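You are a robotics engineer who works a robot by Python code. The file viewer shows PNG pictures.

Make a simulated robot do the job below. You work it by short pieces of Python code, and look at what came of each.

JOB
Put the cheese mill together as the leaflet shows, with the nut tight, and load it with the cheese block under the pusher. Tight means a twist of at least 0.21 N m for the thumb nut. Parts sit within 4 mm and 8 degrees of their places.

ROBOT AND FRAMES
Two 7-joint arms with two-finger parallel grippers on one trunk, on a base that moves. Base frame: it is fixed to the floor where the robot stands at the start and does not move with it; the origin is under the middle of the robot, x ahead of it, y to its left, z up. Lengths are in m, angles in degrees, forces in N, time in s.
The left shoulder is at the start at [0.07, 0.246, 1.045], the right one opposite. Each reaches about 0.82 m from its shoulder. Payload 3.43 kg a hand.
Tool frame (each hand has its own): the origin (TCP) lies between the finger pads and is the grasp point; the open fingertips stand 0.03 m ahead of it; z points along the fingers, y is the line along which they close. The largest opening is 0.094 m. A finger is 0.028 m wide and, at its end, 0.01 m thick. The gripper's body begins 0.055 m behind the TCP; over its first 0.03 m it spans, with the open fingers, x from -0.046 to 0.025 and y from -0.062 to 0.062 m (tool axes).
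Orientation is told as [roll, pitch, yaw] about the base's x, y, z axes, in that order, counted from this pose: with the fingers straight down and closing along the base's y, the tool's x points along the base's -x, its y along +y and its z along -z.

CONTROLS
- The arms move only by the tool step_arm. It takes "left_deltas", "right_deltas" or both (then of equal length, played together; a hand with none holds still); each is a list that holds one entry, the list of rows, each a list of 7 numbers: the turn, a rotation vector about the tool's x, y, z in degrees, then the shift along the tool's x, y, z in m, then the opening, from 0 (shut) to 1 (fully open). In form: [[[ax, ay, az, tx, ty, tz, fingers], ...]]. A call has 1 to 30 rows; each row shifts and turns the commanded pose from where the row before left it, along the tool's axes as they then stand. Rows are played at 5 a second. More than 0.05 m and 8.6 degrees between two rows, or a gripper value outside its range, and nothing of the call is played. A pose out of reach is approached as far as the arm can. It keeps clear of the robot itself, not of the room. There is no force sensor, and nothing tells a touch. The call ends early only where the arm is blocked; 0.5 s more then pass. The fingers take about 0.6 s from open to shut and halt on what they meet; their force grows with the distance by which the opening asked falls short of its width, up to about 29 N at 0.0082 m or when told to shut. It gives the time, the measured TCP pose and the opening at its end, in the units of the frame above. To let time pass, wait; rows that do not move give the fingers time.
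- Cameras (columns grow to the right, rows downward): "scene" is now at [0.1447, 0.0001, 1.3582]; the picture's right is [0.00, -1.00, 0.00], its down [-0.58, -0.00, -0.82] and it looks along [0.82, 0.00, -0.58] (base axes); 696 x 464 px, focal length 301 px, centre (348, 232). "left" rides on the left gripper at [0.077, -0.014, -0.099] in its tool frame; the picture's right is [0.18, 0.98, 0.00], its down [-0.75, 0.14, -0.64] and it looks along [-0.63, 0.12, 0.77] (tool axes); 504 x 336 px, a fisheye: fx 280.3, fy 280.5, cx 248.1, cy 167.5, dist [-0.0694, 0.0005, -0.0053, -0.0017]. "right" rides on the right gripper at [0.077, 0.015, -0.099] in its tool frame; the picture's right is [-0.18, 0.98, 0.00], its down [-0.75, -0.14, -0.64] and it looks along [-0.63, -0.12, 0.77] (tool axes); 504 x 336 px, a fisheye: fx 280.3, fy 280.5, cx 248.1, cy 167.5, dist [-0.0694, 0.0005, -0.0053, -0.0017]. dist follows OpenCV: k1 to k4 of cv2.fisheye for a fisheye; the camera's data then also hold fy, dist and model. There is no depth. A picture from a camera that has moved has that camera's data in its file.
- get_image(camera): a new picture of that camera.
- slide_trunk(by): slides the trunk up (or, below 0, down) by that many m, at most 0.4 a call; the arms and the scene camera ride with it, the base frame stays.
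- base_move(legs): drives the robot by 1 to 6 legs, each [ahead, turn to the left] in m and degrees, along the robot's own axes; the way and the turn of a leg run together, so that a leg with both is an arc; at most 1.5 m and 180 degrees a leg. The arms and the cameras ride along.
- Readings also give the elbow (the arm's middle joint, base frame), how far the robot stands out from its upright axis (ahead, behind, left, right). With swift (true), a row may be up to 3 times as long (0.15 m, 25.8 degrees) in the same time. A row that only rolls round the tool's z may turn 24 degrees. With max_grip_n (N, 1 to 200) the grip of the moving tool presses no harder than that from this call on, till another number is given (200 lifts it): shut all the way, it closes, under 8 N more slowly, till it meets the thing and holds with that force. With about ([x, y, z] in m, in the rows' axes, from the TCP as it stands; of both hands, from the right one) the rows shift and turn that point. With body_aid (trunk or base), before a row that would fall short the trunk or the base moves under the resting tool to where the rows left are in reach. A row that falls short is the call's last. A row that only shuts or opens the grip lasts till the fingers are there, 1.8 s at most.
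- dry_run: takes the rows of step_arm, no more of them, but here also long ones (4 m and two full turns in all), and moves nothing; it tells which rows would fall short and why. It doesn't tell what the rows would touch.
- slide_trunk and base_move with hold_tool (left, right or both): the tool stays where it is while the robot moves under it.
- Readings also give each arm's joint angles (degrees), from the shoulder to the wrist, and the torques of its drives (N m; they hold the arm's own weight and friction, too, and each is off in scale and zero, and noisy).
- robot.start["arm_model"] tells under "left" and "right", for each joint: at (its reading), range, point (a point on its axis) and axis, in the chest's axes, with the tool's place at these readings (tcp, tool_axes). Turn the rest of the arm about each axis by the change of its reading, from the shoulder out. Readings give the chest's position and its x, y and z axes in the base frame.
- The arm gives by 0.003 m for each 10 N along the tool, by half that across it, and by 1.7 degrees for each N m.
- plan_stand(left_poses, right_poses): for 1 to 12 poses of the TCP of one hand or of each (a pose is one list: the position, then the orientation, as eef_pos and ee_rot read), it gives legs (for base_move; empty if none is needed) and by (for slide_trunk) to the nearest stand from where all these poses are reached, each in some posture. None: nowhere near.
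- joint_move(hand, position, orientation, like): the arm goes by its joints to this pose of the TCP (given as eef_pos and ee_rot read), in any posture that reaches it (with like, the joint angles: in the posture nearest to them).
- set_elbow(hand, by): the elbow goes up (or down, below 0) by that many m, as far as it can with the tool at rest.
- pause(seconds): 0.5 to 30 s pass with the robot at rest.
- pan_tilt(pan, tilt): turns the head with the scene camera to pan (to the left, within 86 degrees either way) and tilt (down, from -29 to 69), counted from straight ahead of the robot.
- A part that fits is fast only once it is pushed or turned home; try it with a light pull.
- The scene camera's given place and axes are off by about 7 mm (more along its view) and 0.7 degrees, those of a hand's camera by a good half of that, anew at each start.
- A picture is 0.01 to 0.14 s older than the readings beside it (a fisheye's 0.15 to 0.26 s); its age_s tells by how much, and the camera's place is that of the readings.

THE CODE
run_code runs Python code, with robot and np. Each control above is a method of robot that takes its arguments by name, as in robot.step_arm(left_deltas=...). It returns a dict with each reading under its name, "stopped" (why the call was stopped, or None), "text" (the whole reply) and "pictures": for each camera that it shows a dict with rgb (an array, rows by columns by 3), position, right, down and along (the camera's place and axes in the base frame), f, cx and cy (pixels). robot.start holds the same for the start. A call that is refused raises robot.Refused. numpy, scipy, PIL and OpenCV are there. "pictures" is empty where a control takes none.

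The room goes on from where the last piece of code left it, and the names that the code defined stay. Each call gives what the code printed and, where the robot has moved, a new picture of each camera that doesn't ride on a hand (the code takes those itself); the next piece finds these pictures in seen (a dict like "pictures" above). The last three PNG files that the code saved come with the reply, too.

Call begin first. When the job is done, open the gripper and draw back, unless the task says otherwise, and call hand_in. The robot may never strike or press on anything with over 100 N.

Request:
begin()

```text
The code runs in /workdir/runs/start0.
clock: 0.0
left_eef_pos: [0.3191, 0.1642, 1.1231]
left_ee_rot: [-0.1, 0.0, 0.0]
left_finger_gap: 0.094
left_joint angles: [146.6, 51.6, 79.7, 117.9, 89.8, 130.8, -158.5]
left_joint torques: [8.43, -2.76, 5.54, -5.23, 0.05, -0.08, -0.03]
left_elbow: [0.1849, 0.4556, 1.2104]
right_eef_pos: [0.3789, -0.1896, 1.1046]
right_ee_rot: [0.1, -0.1, 0.1]
right_finger_gap: 0.0943
right_joint angles: [169.6, 40.3, 42.6, 111.7, -1.0, -109.4, 81.1]
right_joint torques: [8.77, -2.79, 4.85, -6.04, 0.05, 0.06, -0.03]
right_elbow: [0.1357, -0.4178, 1.2729]
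trunk travel left (down, up): [-0.625, 0.215]
robot x, y, heading: [0.0017, -0.0002, 0.2]
stands out: [0.432, 0.272, 0.523, 0.497]
chest position: [0.0001, 0.0007, 1.0446]
chest axes: [[1.0, 0.0, -0.0001], [0.0, 1.0, 0.0], [0.0001, 0.0, 1.0]]
head pan, tilt: [0.0, 35.3]
at 0 s; pictures: scene
```

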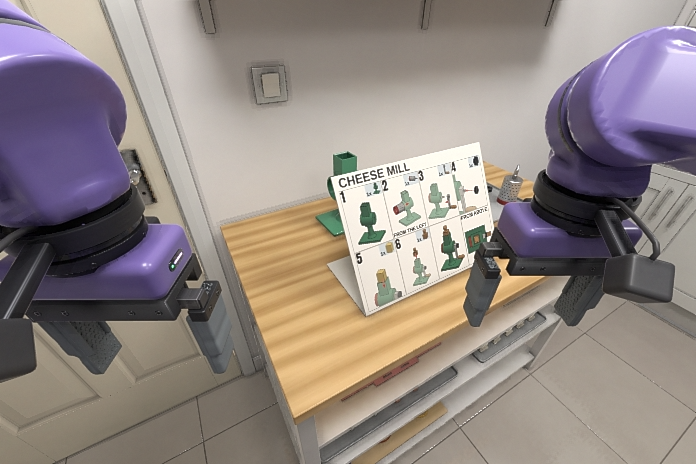

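```python
from PIL import Image
import cv2, json
print(robot.start.keys())
print(robot.start["arm_model"])
def save(p,name,scale=2,crop=None):
    a=p['rgb'] if isinstance(p,dict) else p
    if crop is not None:
        a=a[crop[1]:crop[3],crop[0]:crop[2]]
    im=Image.fromarray(a.astype(np.uint8)); im=im.resize((int(im.width*scale),int(im.height*scale)),Image.LANCZOS); im.save(name)
r=robot.get_image(camera='scene')
print(r['text'])
p=r['pictures']['scene']
print({k:v for k,v in p.items() if k!='rgb'})
save(p,'a.png',5,(310,130,550,330))
l=robot.get_image(camera='left')['pictures']['left']; save(l,'l.png')
rr=robot.get_image(camera='right')['pictures']['right']; save(rr,'r.png')
print({k:v for k,v in rr.items() if k!='rgb'})
```

```text
dict_keys(['stopped', 'text', 'clock', 'left_eef_pos', 'left_ee_rot', 'left_finger_gap', 'left_joint angles', 'left_joint torques', 'left_elbow', 'right_eef_pos', 'right_ee_rot', 'right_finger_gap', 'right_joint angles', 'right_joint torques', 'right_elbow', 'trunk travel left (down, up)', 'robot x, y, heading', 'stands out', 'chest position', 'chest axes', 'head pan, tilt', 'pictures', 'arm_model'])
{'left': {'at': [146.6, 51.63, 79.73, 117.89, 89.76, 130.81, -158.46], 'range': [[-66.0, 170.0], [-23.0, 147.0], [-147.0, 147.0], [2.0, 144.0], [-164.0, 164.0], [-164.0, 164.0], [-172.0, 172.0]], 'point': [[0.0699, 0.1771, 0.0001], [0.0699, 0.2463, 0.0001], [0.0996, 0.3144, 0.0451], [0.1858, 0.4551, 0.1663], [0.2399, 0.3702, 0.2132], [0.3188, 0.164, 0.2678], [0.3188, 0.164, 0.2128]], 'axis': [[0.0, -1.0, 0.0], [-0.8349, 0.0, 0.5504], [-0.3417, -0.784, -0.5183], [0.7446, 0.1107, -0.6583], [-0.347, 0.9066, -0.2401], [0.3175, 0.8057, 0.5001], [-0.0001, 0.0002, 1.0]], 'slides': [False, False, False, False, False, False, False], 'tcp': [0.3188,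 0.164, 0.0778], 'tool_axes': [[-1.0, -0.0004, -0.0001], [-0.0004, 1.0, -0.0002], [0.0001, -0.0002, -1.0]]}, 'right': {'at': [169.6, 40.35, 42.6, 111.69, -1.0, -109.36, 81.07], 'range': [[-66.0, 170.0], [-23.0, 147.0], [-147.0, 147.0], [2.0, 144.0], [-164.0, 164.0], [-164.0, 164.0], [-172.0, 172.0]], 'point': [[0.0699, -0.1771, 0.0001], [0.0699, -0.2463, 0.0001], [0.0818, -0.3025, 0.0652], [0.1335, -0.4184, 0.226], [0.2205, -0.3537, 0.2499], [0.3787, -0.1903, 0.2499], [0.3788, -0.1902, 0.1949]], 'axis': [[0.0, -1.0, 0.0], [0.9836, 0.0, -0.1804], [0.1375, -0.6474, 0.7496], [-0.5798, 0.561, 0.5909], [0.6953, 0.7187, 0.0], [0.8562, -0.1325, -0.4993], [0.0011, 0.0011, -1.0]], 'slides': [False, False, False, False, False, False, False], 'tcp': [0.3789, -0.1901, 0.0599], 'tool_axes': [[-1.0, -0.0017, -0.0011], [-0.0017, 1.0, 0.0011], [0.0011, 0.0011, -1.0]]}}
taken
{'position': array([1.4470e-01, 1.0000e-04, 1.3582e+00]), 'right': array([ 5.e-04, -1.e+00,  0.e+00]), 'down': array([-5.78e-01, -3.00e-04, -8.16e-01]), 'along': array([ 8.16e-01,  4.00e-04, -5.78e-01]), 'f': 300.6, 'cx': 348.0, 'cy': 232.0, 'age_s': 0.03}
{'position': array([ 0.3019, -0.1765,  1.2037]), 'right': array([0.1829, 0.9831, 0.0024]), 'down': array([ 0.7526, -0.1416,  0.643 ]), 'along': array([ 0.6325, -0.1158, -0.7658]), 'f': 280.3, 'cx': 248.1, 'cy': 167.5, 'fy': 280.5, 'dist': array([-0.0694,  0.0005, -0.0053, -0.0017]), 'model': 'fisheye', 'age_s': 0.192}
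at 0 s; pictures: a.png, l.png, r.png
```

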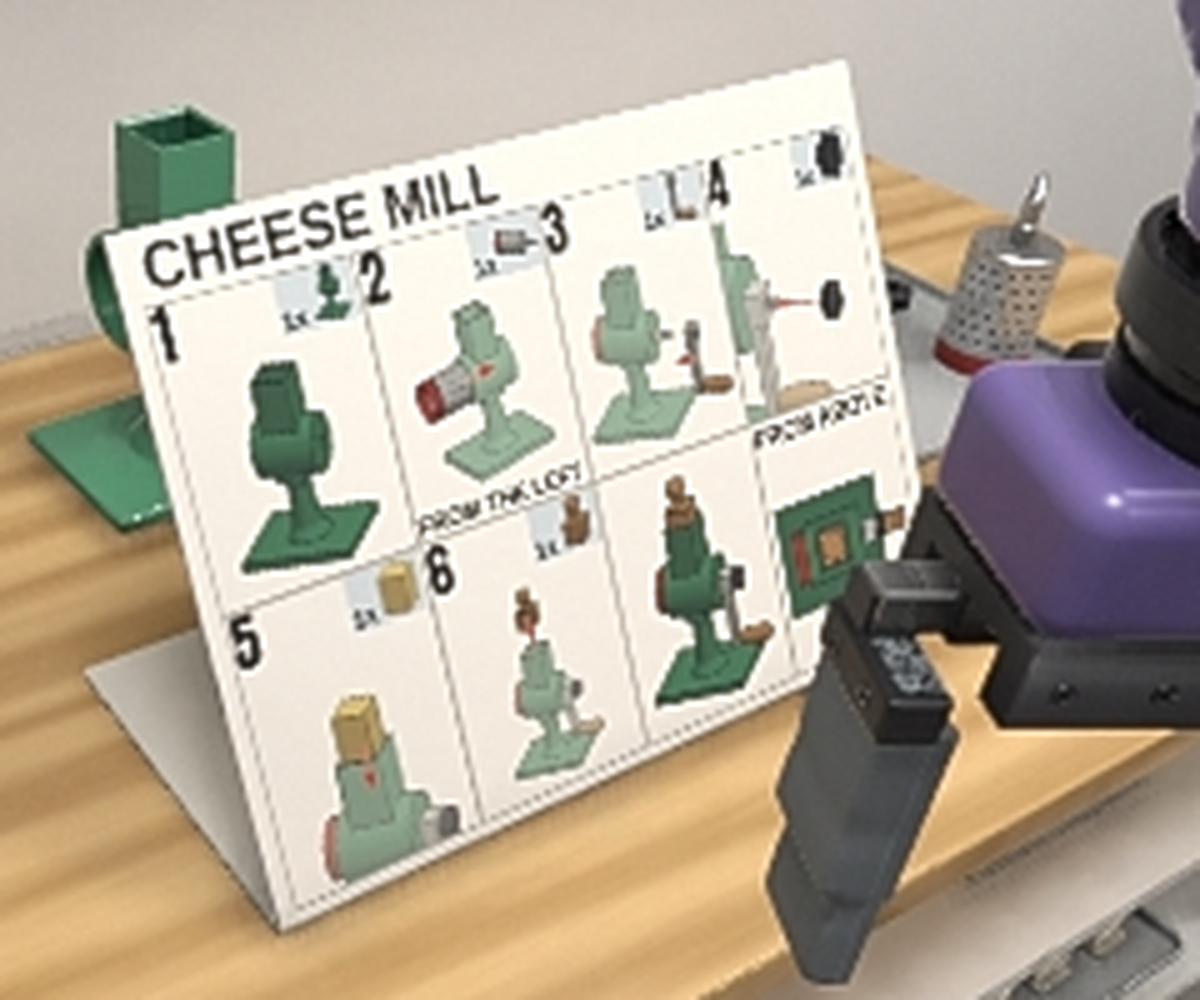

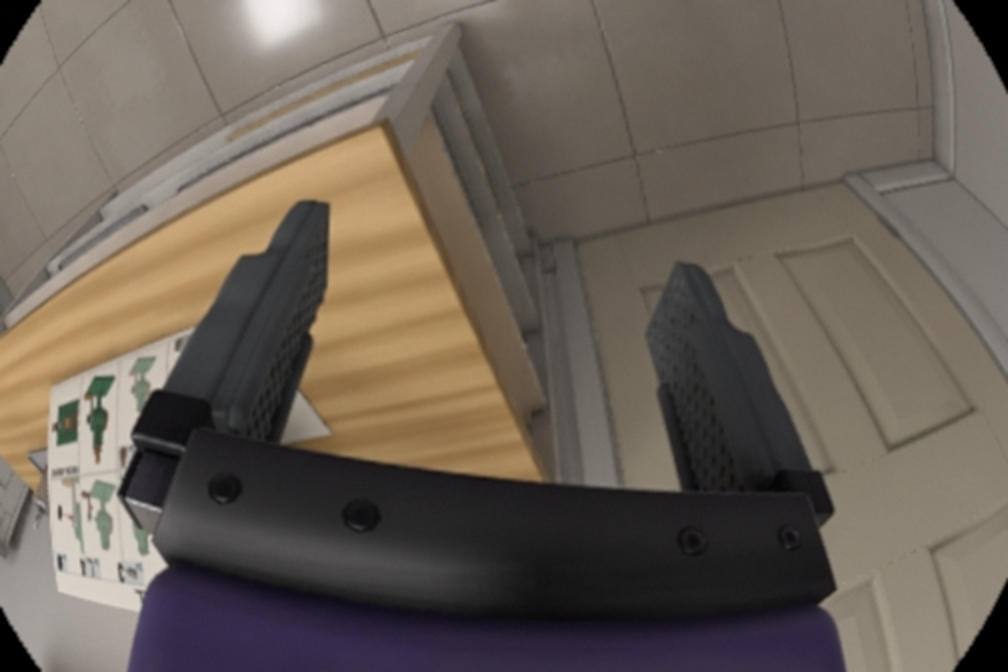

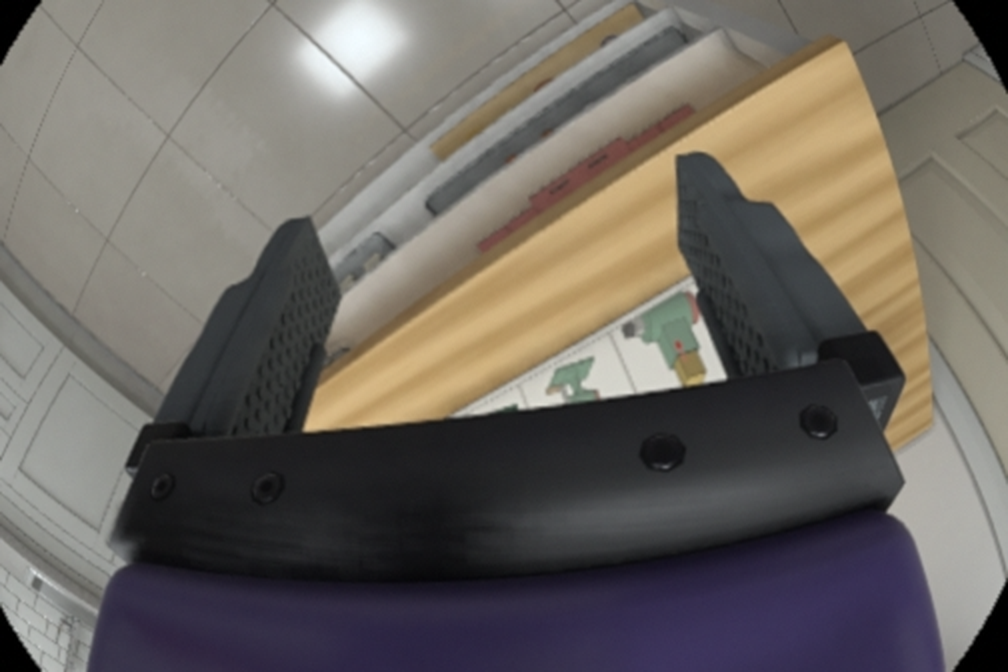

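```python
from scipy.spatial.transform import Rotation as Rot
import time
R0=np.diag([-1.,1,-1])
def rpy2R(rpy): return Rot.from_euler('xyz',rpy,degrees=True).as_matrix()@R0
def R2rpy(R): return Rot.from_matrix(R@R0.T).as_euler('xyz',degrees=True)
def ray(p,u,v):
    if p.get('model')=='fisheye':
        K=np.array([[p['f'],0,p['cx']],[0,p['fy'],p['cy']],[0,0,1.]])
        xd=(u-p['cx'])/p['f']; yd=(v-p['cy'])/p['fy']
        td=np.hypot(xd,yd); k=p['dist']; t=td
        for _ in range(30):
            fv=t*(1+k[0]*t**2+k[1]*t**4+k[2]*t**6+k[3]*t**8)-td
            df=1+3*k[0]*t**2+5*k[1]*t**4+7*k[2]*t**6+9*k[3]*t**8
            t-=fv/df
        s=np.sin(t)/max(td,1e-9)
        d=np.array([xd*s,yd*s,np.cos(t)])
    else:
        d=np.array([(u-p['cx'])/p['f'],(v-p['cy'])/p['f'],1.])
    d=d[0]*np.array(p['right'])+d[1]*np.array(p['down'])+d[2]*np.array(p['along'])
    return np.array(p['position']),d/np.linalg.norm(d)
def proj(p,X):
    X=np.atleast_2d(X)-np.array(p['position'])
    x=X@np.array(p['right']);y=X@np.array(p['down']);z=X@np.array(p['along'])
    if p.get('model')=='fisheye':
        r=np.hypot(x,y); t=np.arctan2(r,z);k=p['dist']
        td=t*(1+k[0]*t**2+k[1]*t**4+k[2]*t**6+k[3]*t**8)
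        return np.stack([p['cx']+p['f']*td*x/np.maximum(r,1e-9),p['cy']+p['fy']*td*y/np.maximum(r,1e-9)],1)
    return np.stack([p['cx']+p['f']*x/z,p['cy']+p['f']*y/z],1)
def tri(obs):
    A=np.zeros((3,3));b=np.zeros(3);rs=[]
    for p,u,v in obs:
        o,d=ray(p,u,v);M=np.eye(3)-np.outer(d,d);A+=M;b+=M@o;rs.append((o,M))
    X=np.linalg.solve(A,b)
    return X,[round(float(np.linalg.norm(M@(X-o))),4) for o,M in rs]
def onz(p,u,v,z):
    o,d=ray(p,u,v);return o+d*(z-o[2])/d[2]
np.set_printoptions(precision=4,suppress=True)
print(tri([(p,295,419),(l,382/2,123/2),(rr,843/2,41/2)]))
print(tri([(p,220,225),(rr,933/2,425/2)]))
print(tri([(p,366,316),(rr,693/2,276/2)]))
p0=p
```

```text
(array([0.3764, 0.0887, 0.8182]), [0.0043, 0.0066, 0.0023])
(array([0.9467, 0.4146, 0.811 ]), [0.0055, 0.0055])
(array([ 0.6134, -0.0425,  0.7811]), [0.0001, 0.0001])
at 0 s; pictures: none, as the robot has not moved
```

```python
r=robot.slide_trunk(by=0.2); print(r['text'])
for i,(pan,tilt) in enumerate([(-25,40),(-75,50),(70,55)]):
    robot.pan_tilt(pan=pan,tilt=tilt)
    q=robot.get_image(camera='scene')['pictures']['scene']; save(q,f's{i}.png',2)
    globals()[f'q{i}']=q
robot.pan_tilt(pan=-15,tilt=40)
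```

```text
clock: 3.0
left_eef_pos: [0.319, 0.1633, 1.321]
left_ee_rot: [-0.1, 0.0, 0.0]
left_finger_gap: 0.094
left_joint angles: [146.9, 51.4, 79.6, 117.5, 89.8, 131.0, -158.8]
left_joint torques: [8.85, -3.26, 5.31, -5.25, 0.04, 0.03, -0.06]
left_elbow: [0.1848, 0.4548, 1.4088]
right_eef_pos: [0.3786, -0.1906, 1.3039]
right_ee_rot: [0.1, 0.0, 0.1]
right_finger_gap: 0.0943
right_joint angles: [169.8, 40.2, 42.6, 111.4, -0.6, -109.7, 81.0]
right_joint torques: [9.5, -3.15, 5.06, -6.38, 0.11, -0.01, -0.01]
right_elbow: [0.134, -0.4173, 1.4695]
trunk travel left (down, up): [-0.825, 0.015]
robot x, y, heading: [0.0017, -0.0002, 0.2]
stands out: [0.432, 0.272, 0.522, 0.496]
chest position: [-0.0002, 0.0003, 1.2423]
chest axes: [[1.0, 0.0, -0.0001], [0.0, 1.0, 0.0], [0.0001, 0.0, 1.0]]
head pan, tilt: [0.0, 35.3]
at 11 s; pictures: scene, s0.png, s1.png, s2.png
```

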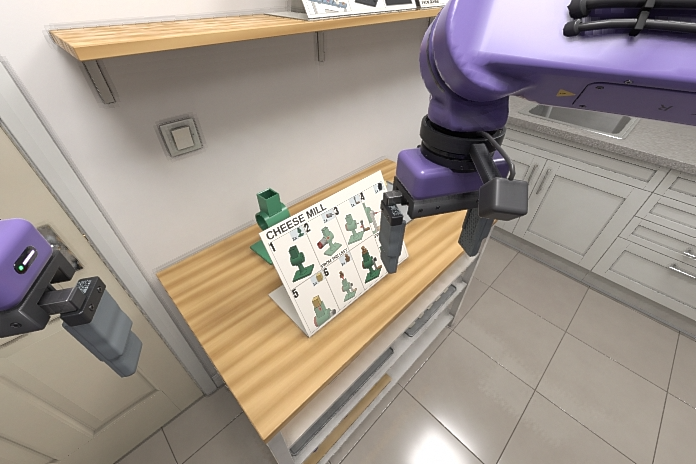

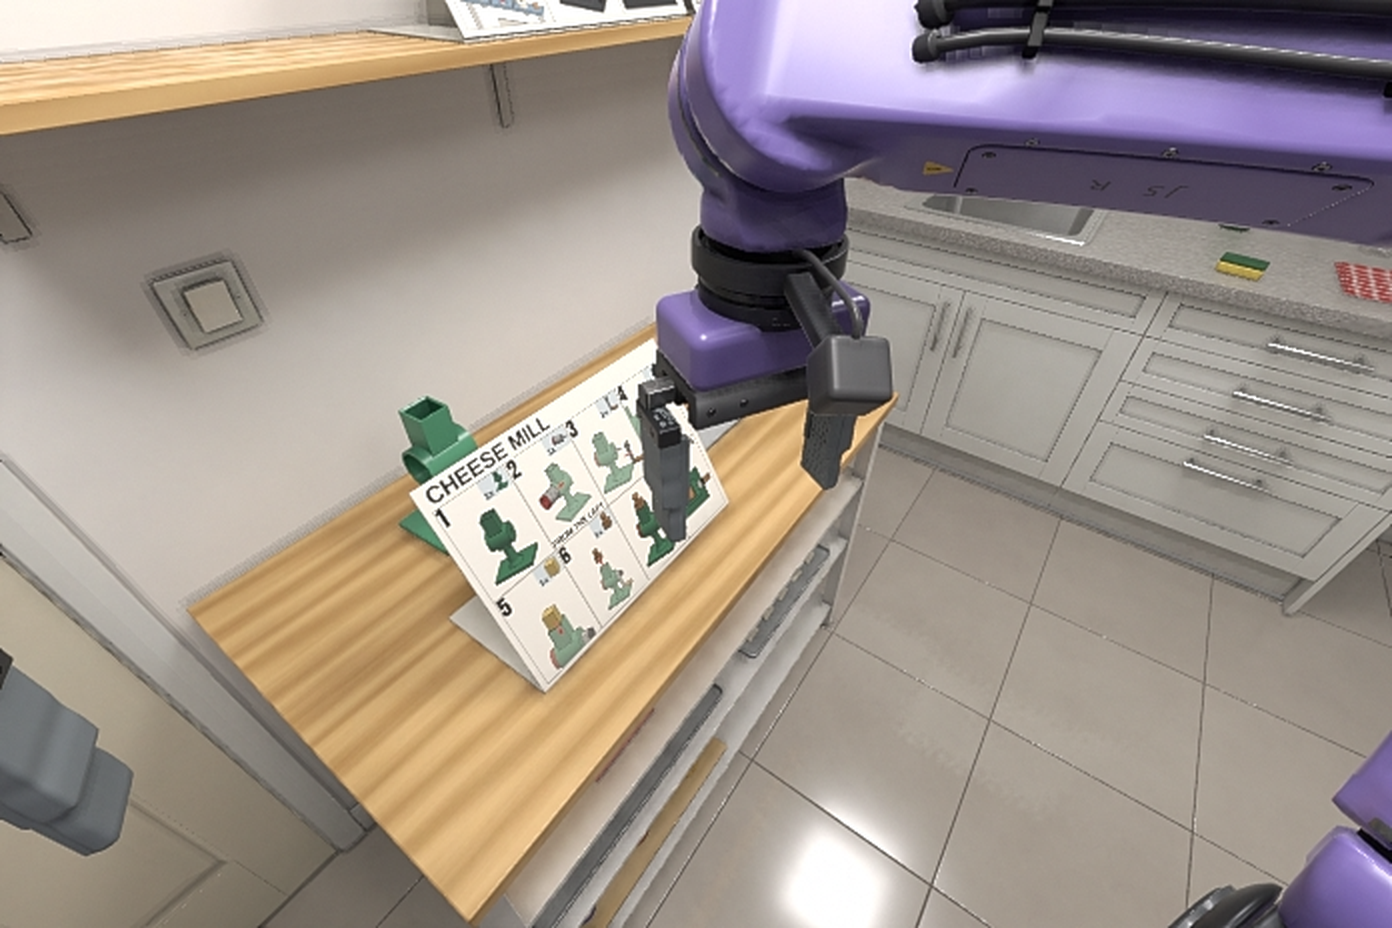

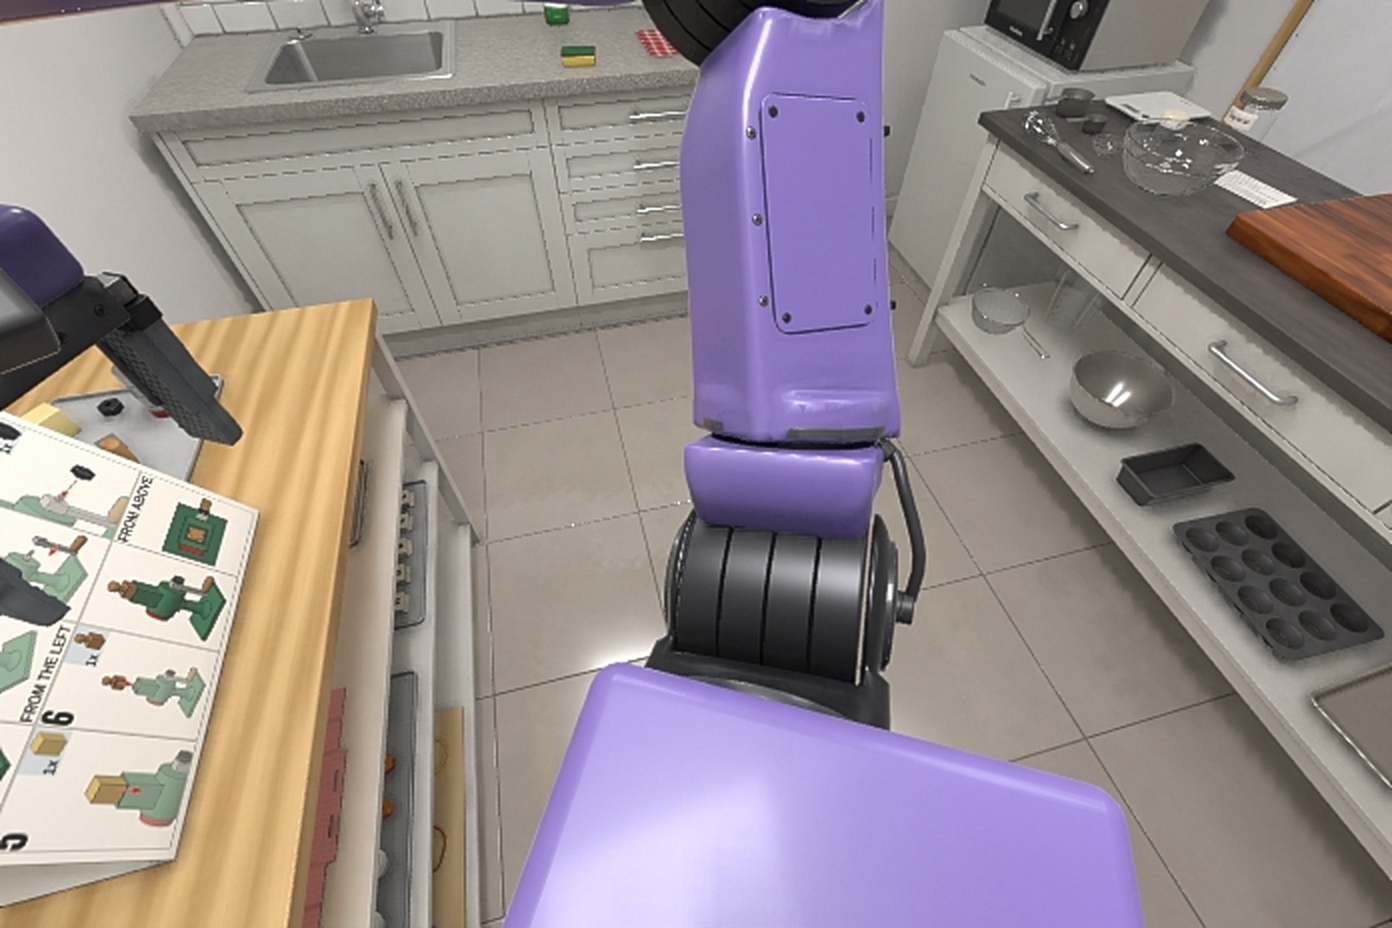

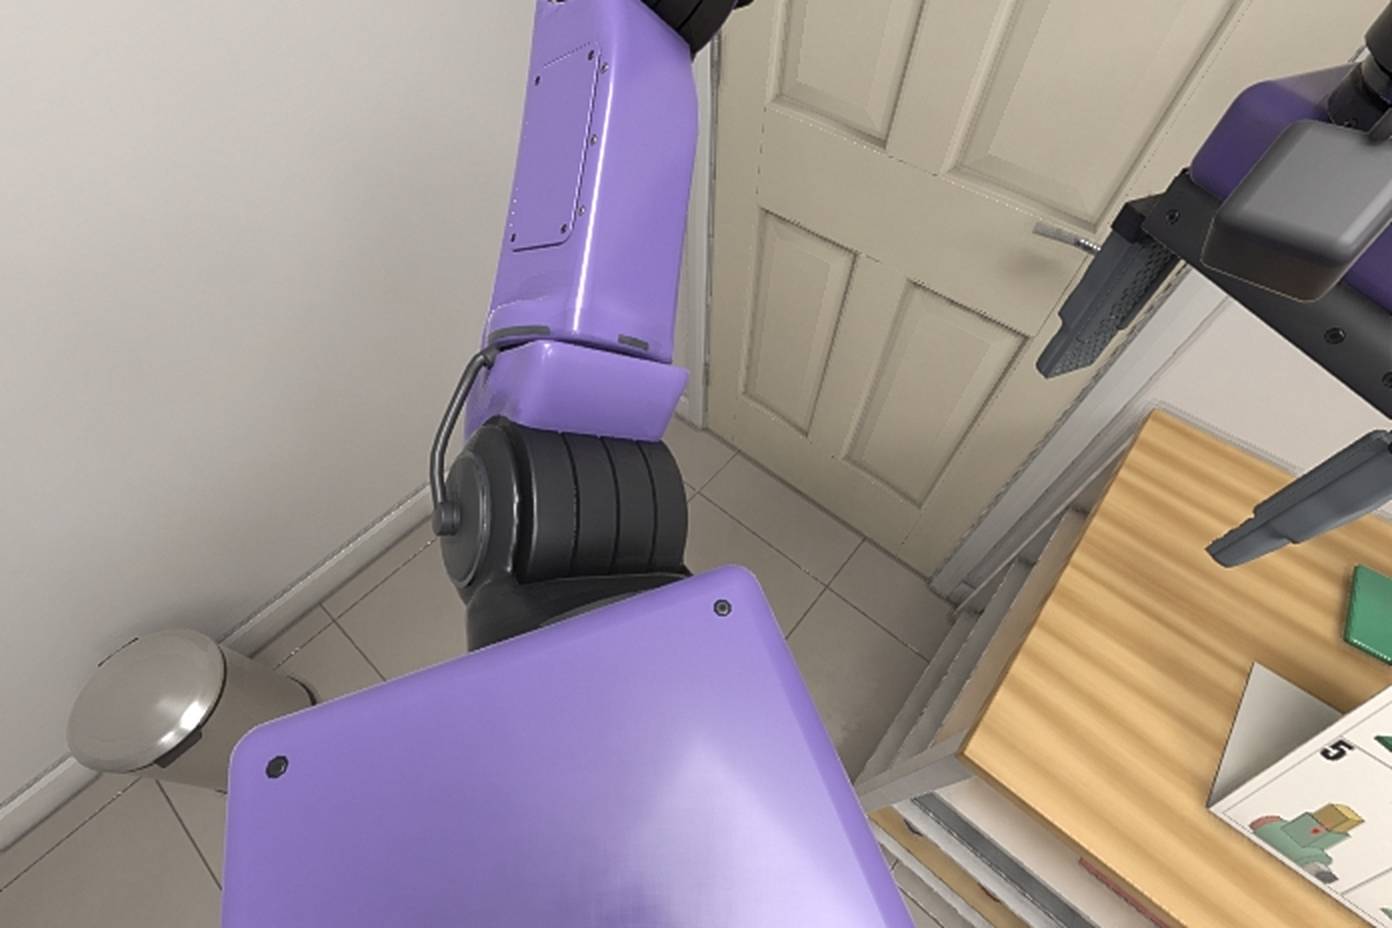

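```python
ZT=0.815
print('FL',tri([(p0,295,419),(q0,473/2,924/2),(q2,960/2,753/2)]))
print('BL',tri([(p0,220,225),(q0,189/2,608/2),(q2,1153/2,408/2)]))
print('FR',onz(q0,897/2,394/2,ZT),onz(q1,373/2,298/2,ZT))
print('leaf FL',onz(q0,546/2,690/2,ZT),onz(p0,366,316,ZT))
print('leaf BL',onz(q0,452/2,619/2,ZT))
print('leaf FR',onz(q0,729/2,503/2,ZT),onz(q1,258/2,511/2,ZT))
print('leaf TL',tri([(p0,331,177.5),(q0,411/2,491/2)]))
print('mill base corner',onz(q0,400/2,522/2,ZT),onz(p0,315.5,217,ZT),onz(p0,335,236,ZT))
print('mill top',tri([(p0,345,155),(q0,424/2,408/2)]))
print('drum',onz(p0,505,203,ZT))
print('nut',onz(q1,110/2,407/2,ZT+0.01))
print('other table',onz(q1,912/2,364/2,0),onz(q1,1392/2,830/2,0.2))
print('counter',onz(q1,400/2,357/2,0),onz(q1,690/2,315/2,0))
```

```text
FL (array([0.3562, 0.0823, 0.867 ]), [0.005, 0.0017, 0.0043])
BL (array([0.8812, 0.3768, 0.8649]), [0.0028, 0.0029, 0.003])
FR [ 0.9534 -0.9077  0.815 ] [ 0.9735 -0.9187  0.815 ]
leaf FL [ 0.5891 -0.0343  0.815 ] [ 0.5858 -0.04    0.815 ]
leaf BL [0.7557 0.0617 0.815 ]
leaf FR [ 0.8019 -0.4138  0.815 ] [ 0.8226 -0.4104  0.815 ]
leaf TL (array([0.7134, 0.0383, 1.0934]), [0.003, 0.003])
mill base corner [0.9963 0.1143 0.815 ] [0.9988 0.1098 0.815 ] [0.8903 0.0404 0.815 ]
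mill top (array([0.9415, 0.0118, 1.0541]), [0.0032, 0.0032])
drum [ 1.0934 -0.5677  0.815 ]
nut [ 1.2022 -0.5222  0.825 ]
other table [-0.2751 -2.0278  0.    ] [-1.1646 -0.6199  0.2   ]
counter [ 1.6634 -1.5543  0.    ] [ 0.6378 -2.1083  0.    ]
at 11 s; pictures: none, as the robot has not moved
```

```python
r=robot.base_move(legs=[[0,-75],[0.72,0],[0,105.3]]); print(r['text'])
robot.pan_tilt(pan=0,tilt=69)
q=robot.get_image(camera='scene')['pictures']['scene']; save(q,'s0.png',2); qa=q
robot.pan_tilt(pan=0,tilt=30)
q=robot.get_image(camera='scene')['pictures']['scene']; save(q,'s1.png',2); qb=q
```

```text
clock: 22.3
left_eef_pos: [0.3755, -0.3878, 1.3235]
left_ee_rot: [0.0, 0.1, 30.4]
left_finger_gap: 0.094
left_joint angles: [147.1, 51.4, 79.6, 117.5, 89.8, 131.2, -158.9]
left_joint torques: [8.11, -3.28, 5.5, -4.84, 0.09, -0.09, 0.01]
left_elbow: [0.1124, -0.2039, 1.4113]
right_eef_pos: [0.606, -0.6647, 1.3047]
right_ee_rot: [0.1, 0.0, 30.3]
right_finger_gap: 0.0943
right_joint angles: [169.9, 40.1, 42.4, 111.2, -0.5, -109.8, 80.9]
right_joint torques: [9.31, -2.41, 4.94, -5.89, 0.02, 0.1, -0.04]
right_elbow: [0.5067, -0.9874, 1.4691]
trunk travel left (down, up): [-0.822, 0.018]
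robot x, y, heading: [0.1823, -0.6907, 30.1]
stands out: [0.433, 0.272, 0.522, 0.496]
chest position: [0.1828, -0.6919, 1.243]
chest axes: [[0.8631, 0.505, 0.0], [-0.505, 0.8631, 0.0002], [0.0001, -0.0001, 1.0]]
head pan, tilt: [-14.9, 40.0]
at 25 s; pictures: scene, s0.png, s1.png
```

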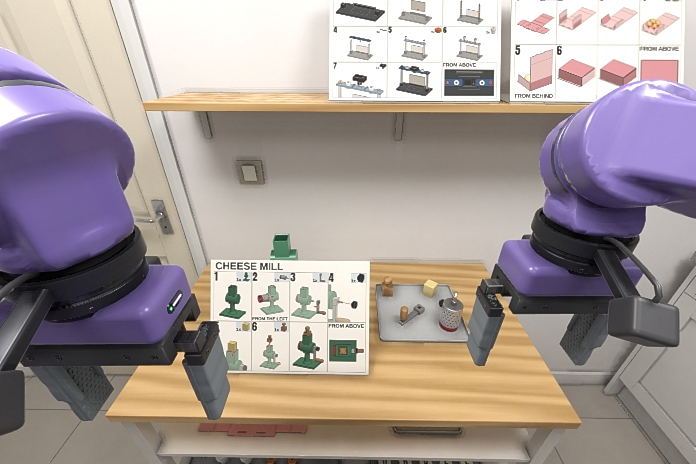

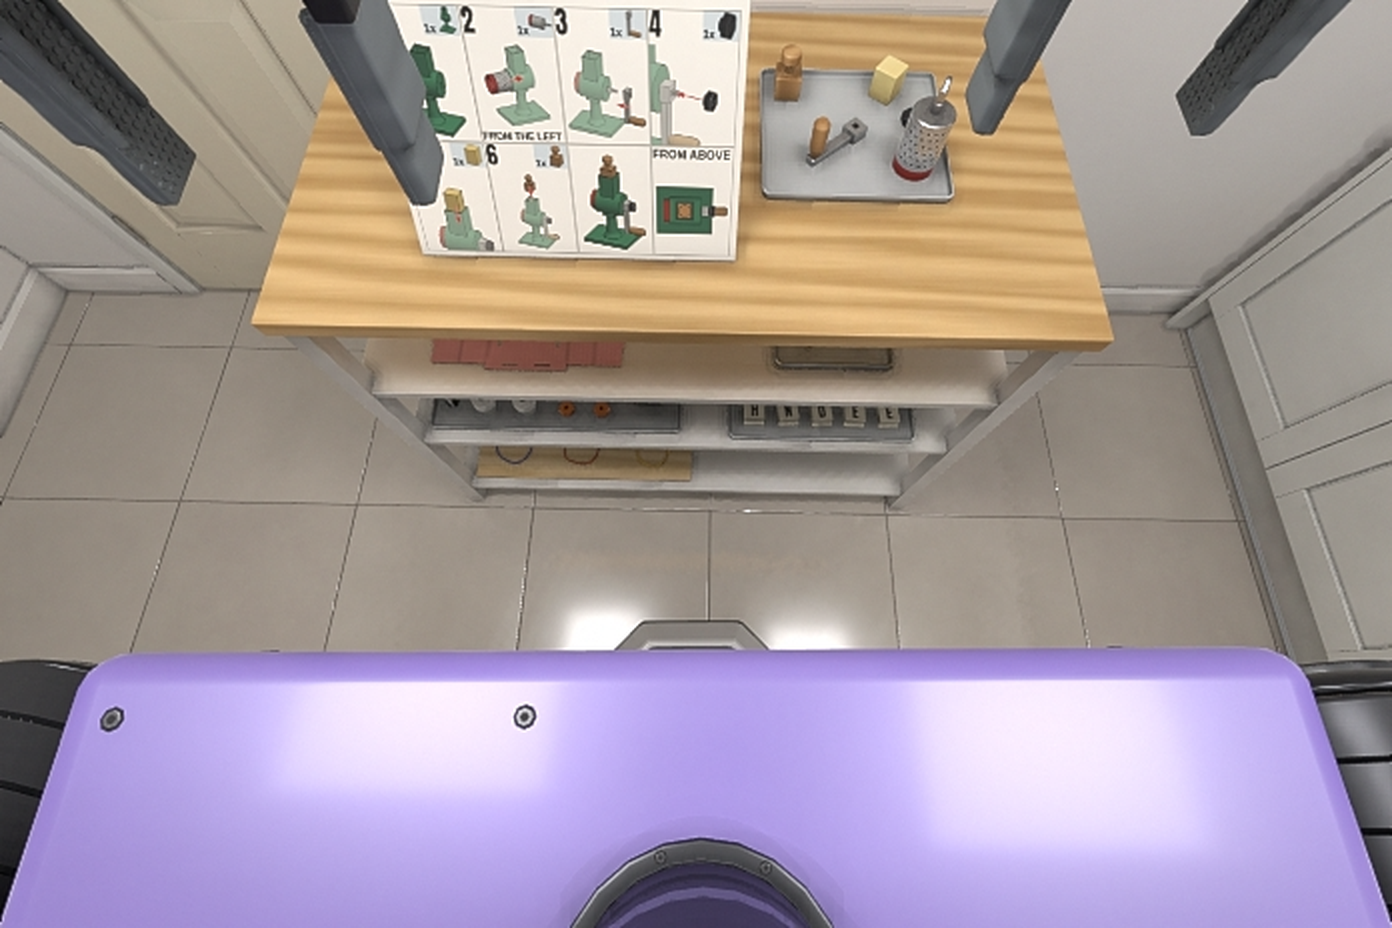

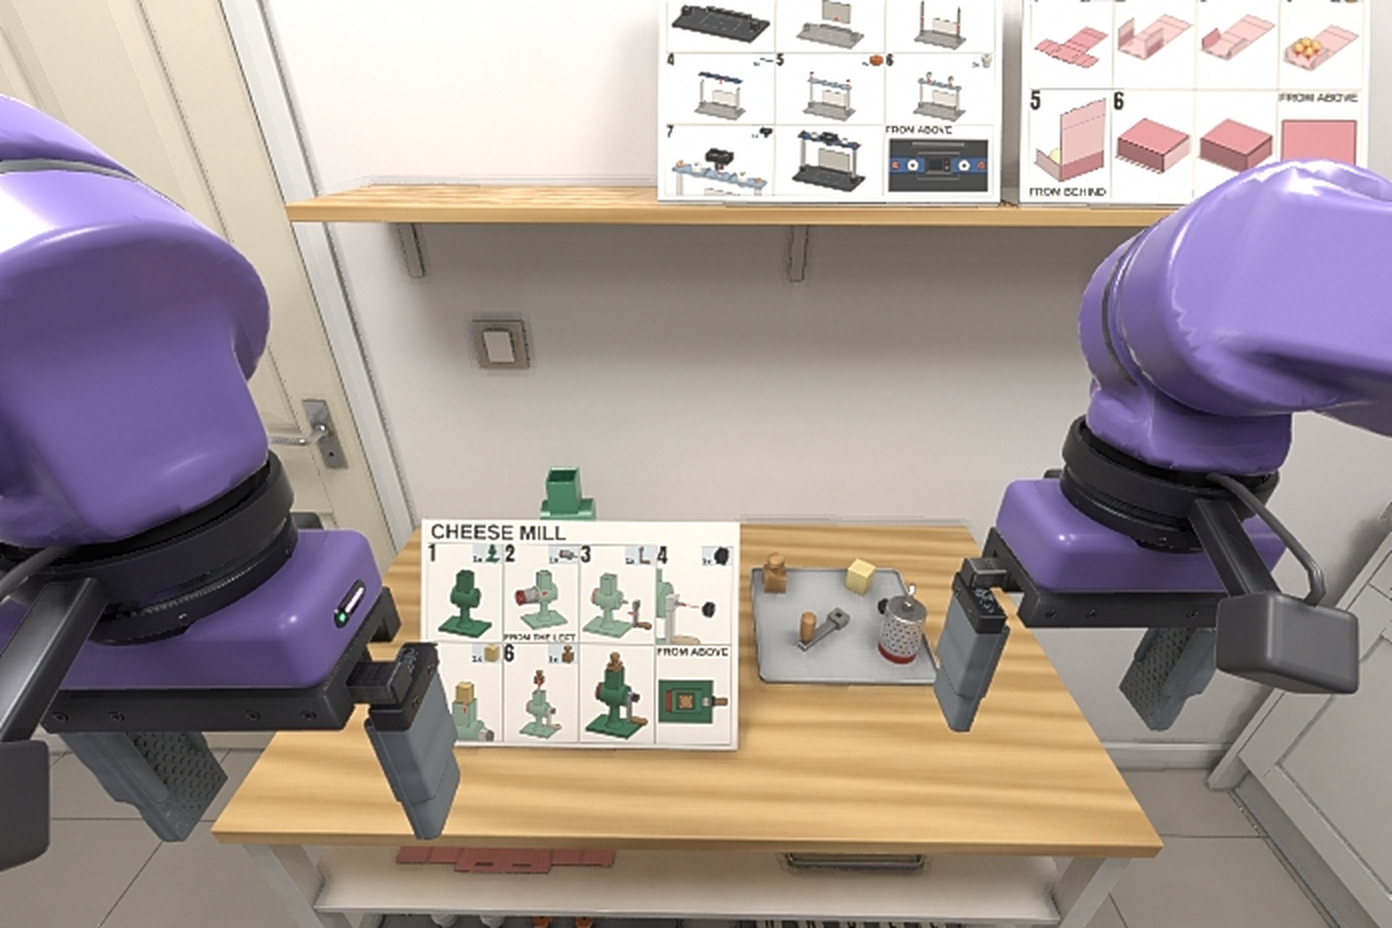

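```python
print('FL',tri([(p0,295,419),(q0,473/2,924/2),(qb,212/2,833/2),(qa,251/2,322/2)]))
print('FR',tri([(q0,897/2,394/2),(q1,373/2,298/2),(qb,1162/2,848/2),(qa,1114/2,341/2)]))
print('leaf TL',tri([(p0,331,177.5),(q0,411/2,491/2),(qb,422/2,519/2)]))
print('leaf TR',tri([(p0,479.5,142),(qb,739/2,521/2)]))
print('leaf FL',tri([(q0,546/2,690/2),(p0,366,316),(qa,423/2,255/2)]))
print('leaf FR',tri([(q0,729/2,503/2),(qb,738/2,749/2),(qa,736/2,261/2)]))
print('mill top',tri([(p0,345,155),(q0,424/2,408/2),(qb,562/2,475/2)]))
print('shelf corner',tri([(seen0:=q0,0,0),(q0,1,1)]) if 0 else '')
print('drum tip',tri([(p0,518,165),(qb,912/2,586/2),(qa,948/2,78/2)]))
```

```text
FL (array([0.3686, 0.0873, 0.836 ]), [0.0045, 0.0028, 0.0109, 0.0147])
FR (array([ 0.9271, -0.8876,  0.8351]), [0.0053, 0.0136, 0.0161, 0.002])
leaf TL (array([0.6991, 0.0365, 1.0997]), [0.0021, 0.0054, 0.0042])
leaf TR (array([ 0.9036, -0.336 ,  1.1009]), [0.0014, 0.0014])
leaf FL (array([ 0.5686, -0.0354,  0.8465]), [0.0012, 0.007, 0.0059])
leaf FR (array([ 0.7824, -0.405 ,  0.8345]), [0.0019, 0.0088, 0.0071])
mill top (array([0.9413, 0.0111, 1.0515]), [0.0029, 0.005, 0.005])
shelf corner 
drum tip (array([ 1.056 , -0.5467,  0.9755]), [0.0017, 0.0088, 0.0076])
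at 25 s; pictures: none, as the robot has not moved
```

```python
TH=np.radians(30.2); RT=Rot.from_euler('z',TH).as_matrix(); OT=np.array([0.368,0.087,0])
def toT(X): return (np.asarray(X)-OT)@RT
def toB(X): return np.asarray(X)@RT.T+OT
def camT(p):
    q=dict(p); q['position']=toT(p['position'])
    for k in ('right','down','along'): q[k]=np.asarray(p[k])@RT
    return q
def pic(c): return camT(robot.get_image(camera=c)['pictures'][c])
def onplane(p,u,v,axis,val):
    o,d=ray(p,u,v);return o+d*(val-o[axis])/d[axis]
QB=camT(qb);QA=camT(qa)
ZT=0.835
print('BL',onz(QB,420/2,522/2,ZT),'BR',onz(QB,968/2,523/2,ZT),'FL',onz(QB,212/2,833/2,ZT),'FR',onz(QB,1162/2,848/2,ZT))
sb=onplane(QB,366/2,185/2,0,0.63);print('shelf back',sb,'front',onz(QB,288/2,207/2,sb[2]))
print('switch',onplane(QB,498/2,345/2,0,0.63))
for z in (0.15,0.25,0.35): print('base front',onz(QA,348,310,z))
print('leg',onz(QA,478/2,500/2,0),onz(QA,893/2,510/2,0))
for n,(a,b) in dict(pusher=(775,590),cheese=(858,590),crankhub=(838,620),crankend=(806,645),drum=(896,655),nut=(884,608),trayFL=(760,682),trayBR=(897,570)).items(): print(n,onz(QB,a/2,b/2,ZT+0.003))
S={}
def upd(r):
    for k,v in r.items():
        if k not in('text','pictures'): S[k]=v
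    if r.get('stopped'): print('STOPPED:',r['stopped'])
    return r
upd(r)
def pose(h):
    return toT(np.array(S[h+'_eef_pos'])), RT.T@rpy2R(S[h+'_ee_rot'])
def show(h):
    P,R=pose(h); print(h,'P',P,'rpy',R2rpy(R).round(1),'gap',S[h+'_finger_gap'],'q',S[h+'_joint angles'],'elb',toT(S[h+'_elbow']))
show('left');show('right')
print(r['left_eef_pos'],type(r['left_eef_pos']))
```

```text
BL [ 0.6173 -0.0037  0.835 ] BR [ 0.6153 -1.1417  0.835 ] FL [-0.0096 -0.0092  0.835 ] FR [-0.0248 -1.1152  0.835 ]
shelf back [ 0.63   -0.0602  1.472 ] front [ 0.3641 -0.0946  1.472 ]
switch [ 0.63   -0.2244  1.2121]
base front [-0.2851 -0.5789  0.15  ]
base front [-0.2967 -0.5789  0.25  ]
base front [-0.3083 -0.5789  0.35  ]
leg [ 0.0393 -0.0049  0.    ] [ 0.0133 -1.0935  0.    ]
pusher [ 0.4074 -0.7179  0.838 ]
cheese [ 0.4076 -0.865   0.838 ]
crankhub [ 0.3342 -0.8147  0.838 ]
crankend [ 0.2793 -0.7527  0.838 ]
drum [ 0.259  -0.8898  0.838 ]
nut [ 0.3626 -0.899   0.838 ]
trayFL [ 0.207  -0.6731  0.838 ]
trayBR [ 0.4621 -0.9498  0.838 ]
left P [-0.2324 -0.4141  1.3235] rpy [0.  0.1 0.2] gap 0.094 q [147.1, 51.4, 79.6, 117.5, 89.8, 131.2, -158.9] elb [-0.3672 -0.1228  1.4113]
right P [-0.1724 -0.7694  1.3047] rpy [0.1 0.  0.1] gap 0.0943 q [169.9, 40.1, 42.4, 111.2, -0.5, -109.8, 80.9] elb [-0.4206 -0.9983  1.4691]
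[0.3755, -0.3878, 1.3235] <class 'list'>
at 25 s; pictures: none, as the robot has not moved
```

```python
AM=robot.start['arm_model']
def fk(h,q,full=False):
    m=AM[h];T=np.eye(4);pts=[];axs=[]
    for i in range(7):
        a=np.array(m['axis'][i]);a=a/np.linalg.norm(a);p_=np.array(m['point'][i])
        pts.append(T[:3,:3]@p_+T[:3,3]);axs.append(T[:3,:3]@a)
        Ri=Rot.from_rotvec(a*np.radians(q[i]-m['at'][i])).as_matrix()
        Ti=np.eye(4);Ti[:3,:3]=Ri;Ti[:3,3]=p_-Ri@p_
        T=T@Ti
    P=T[:3,:3]@np.array(m['tcp'])+T[:3,3];R=T[:3,:3]@np.array(m['tool_axes']).T
    return (P,R,np.array(pts),np.array(axs)) if full else (P,R)
def chest():
    return toT(np.array(S['chest position'])), RT.T@np.array(S['chest axes']).T
def fkT(h,q,ch=None):
    c,C=ch or chest();P,R,pts,axs=fk(h,q,True)
    return C@P+c,C@R,pts@C.T+c,axs@C.T
for h in('left','right'):
    P,R,pts,_=fkT(h,S[h+'_joint angles']);print(P-pose(h)[0],Rot.from_matrix(R.T@pose(h)[1]).as_rotvec(degrees=True))
G={'left':1.0,'right':1.0}
CMD={}
def sync(h): CMD[h]=pose(h)
sync('left');sync('right')
def mkrows(P0,R0_,P1,R1,g,ds=0.03,da=7.0,n=None):
    rv=Rot.from_matrix(R0_.T@R1).as_rotvec()
    if n is None: n=max(1,int(np.ceil(np.linalg.norm(P1-P0)/ds-1e-9)),int(np.ceil(np.degrees(np.linalg.norm(rv))/da-1e-9)))
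    rows=[];Rc=R0_
    for i in range(n):
        rows.append(list(np.degrees(rv/n))+list(Rc.T@((P1-P0)/n))+[g])
        Rc=Rc@Rot.from_rotvec(rv/n).as_matrix()
    return [[float(x) for x in r_] for r_ in rows]
def play(h,rows,**kw):
    for i in range(0,len(rows),30):
        r=upd(robot.step_arm(**{h+'_deltas':[rows[i:i+30]]},**kw))
        if r.get('stopped'): print(r['text'][:600]); return r
    return r
def move(h,P=None,R=None,g=None,ds=0.03,da=7.0,quiet=False,**kw):
    P0,R0_=pose(h)
    P=P0 if P is None else np.array(P,float); R=R0_ if R is None else R
    if g is not None: G[h]=g
    r=play(h,mkrows(P0,R0_,P,R,G[h],ds,da),**kw)
    if not quiet:
        P1,R1=pose(h);print(h,'at',P1,'err',(P1-P).round(4),Rot.from_matrix(R1@R.T).as_rotvec(degrees=True).round(1),'gap',S[h+'_finger_gap'],'q',S[h+'_joint angles'])
    return r
def dry(h,P,R):
    P0,R0_=pose(h);rows=mkrows(P0,R0_,np.array(P,float),R,G[h],0.05,8.5)
    if len(rows)>30: rows=mkrows(P0,R0_,np.array(P,float),R,G[h],n=30)
    r=robot.dry_run(**{h+'_deltas':[rows]});print(r['text']);return r
dry('left',[-0.25,-0.25,1.25],rpy2R([0,0,0]))
move('left',[-0.25,-0.25,1.30],rpy2R([0,0,0]))
move('right',[-0.22,-0.90,1.30],rpy2R([0,0,0]))
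r=upd(robot.base_move(legs=[[0.2,0]]));print(r['text'])
upd(robot.slide_trunk(by=-0.1))
upd(robot.pan_tilt(pan=18,tilt=48))
q=pic('scene');save(q,'s0.png',4,(198,120,498,350))
```

```text
[-0.0015 -0.0012  0.0003] [ 0.0528  0.1956 -0.1019]
[ 0.0004 -0.0007  0.0011] [-0.0443  0.0916  0.1261]
left hand would fall short: row 3, 4 (row 3: joint 1, 7 at its end (1 is at the shoulder); short by 0.036 m and 0.0 degrees; another posture of the arm reaches the last pose; with body_aid the robot looks for a place from which the rows are in reach)
left at [-0.2418 -0.3398  1.3117] err [ 0.0082 -0.0898  0.0117] [-0.1 -0.1  0.4] gap 0.094 q [169.1, 62.0, 55.3, 122.5, 88.8, 132.9, -172.6]
right at [-0.2201 -0.8996  1.3   ] err [-0.0001  0.0004  0.    ] [ 0.1 -0.1  0.1] gap 0.0943 q [170.7, 74.0, 49.7, 119.3, 8.9, -151.0, 108.3]
clock: 31.7
left_eef_pos: [0.5002, -0.2272, 1.312]
left_ee_rot: [-0.2, 0.0, 30.8]
left_finger_gap: 0.094
left_joint angles: [169.1, 62.1, 55.3, 122.6, 88.7, 133.0, -172.5]
left_joint torques: [6.56, -5.46, 5.19, -5.16, 0.07, -0.03, -0.02]
left_elbow: [0.2067, -0.1058, 1.3922]
right_eef_pos: [0.8027, -0.7004, 1.3009]
right_ee_rot: [0.2, -0.1, 30.5]
right_finger_gap: 0.0943
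right_joint angles: [170.7, 74.0, 49.7, 119.3, 8.9, -151.0, 108.3]
right_joint torques: [7.11, -8.18, 6.08, -3.68, 0.02, 0.09, -0.02]
right_elbow: [0.7058, -0.9832, 1.3384]
trunk travel left (down, up): [-0.821, 0.019]
robot x, y, heading: [0.3521, -0.591, 30.3]
stands out: [0.387, 0.272, 0.566, 0.592]
chest position: [0.354, -0.5911, 1.241]
chest axes: [[0.8628, 0.5055, -0.0005], [-0.5055, 0.8628, 0.0], [0.0005, 0.0002, 1.0]]
head pan, tilt: [0.0, 30.0]
at 35 s; pictures: scene, s0.png
```

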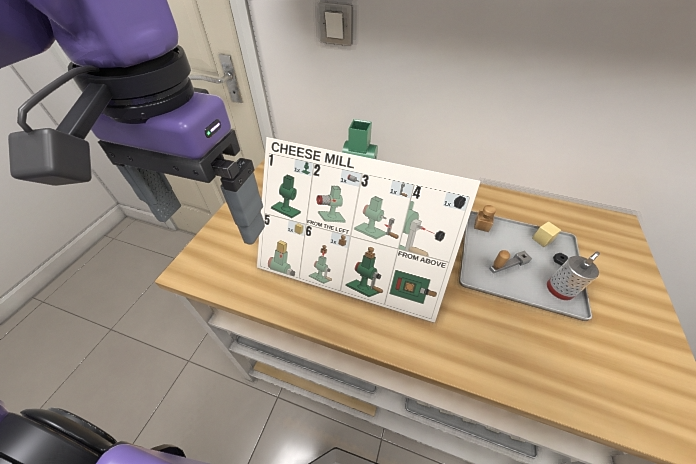

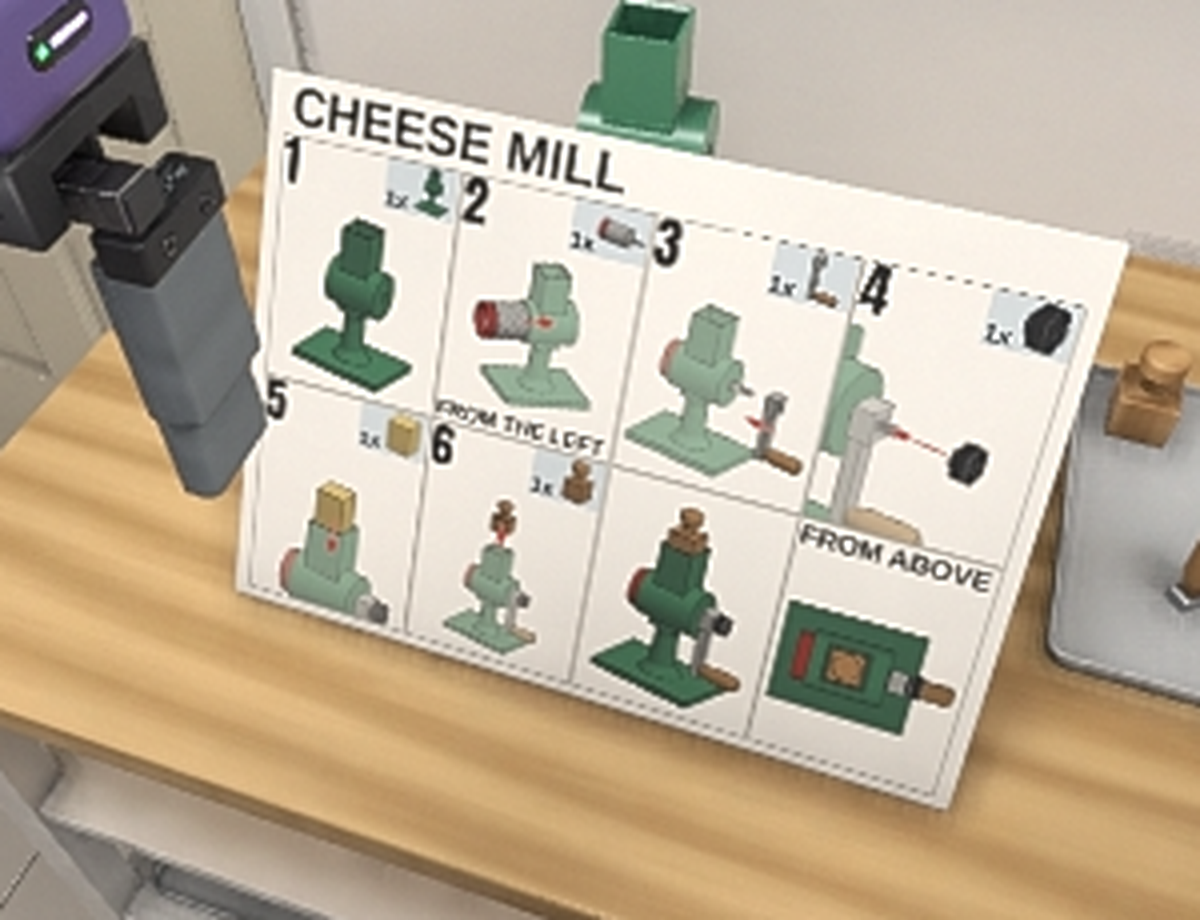

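```python
r=dry('right',[0.22,-0.84,1.10],rpy2R([0,-8,0]))
if 'short' not in r['text']:
    move('right',[0.22,-0.84,1.10],rpy2R([0,-8,0]))
    robot.pause(seconds=0.5)
    t1=pic('right');save(t1,'r.png',4,(100,0,400,220))
    save(t1,'r2.png',2)
```

```text
every row is in reach
right at [ 0.2202 -0.8394  1.1008] err [0.0002 0.0006 0.0008] [0.1 0.  0.3] gap 0.0943 q [123.5, 46.2, 67.1, 86.2, -39.0, -105.7, 69.4]
at 38 s; pictures: scene, r.png, r2.png
```

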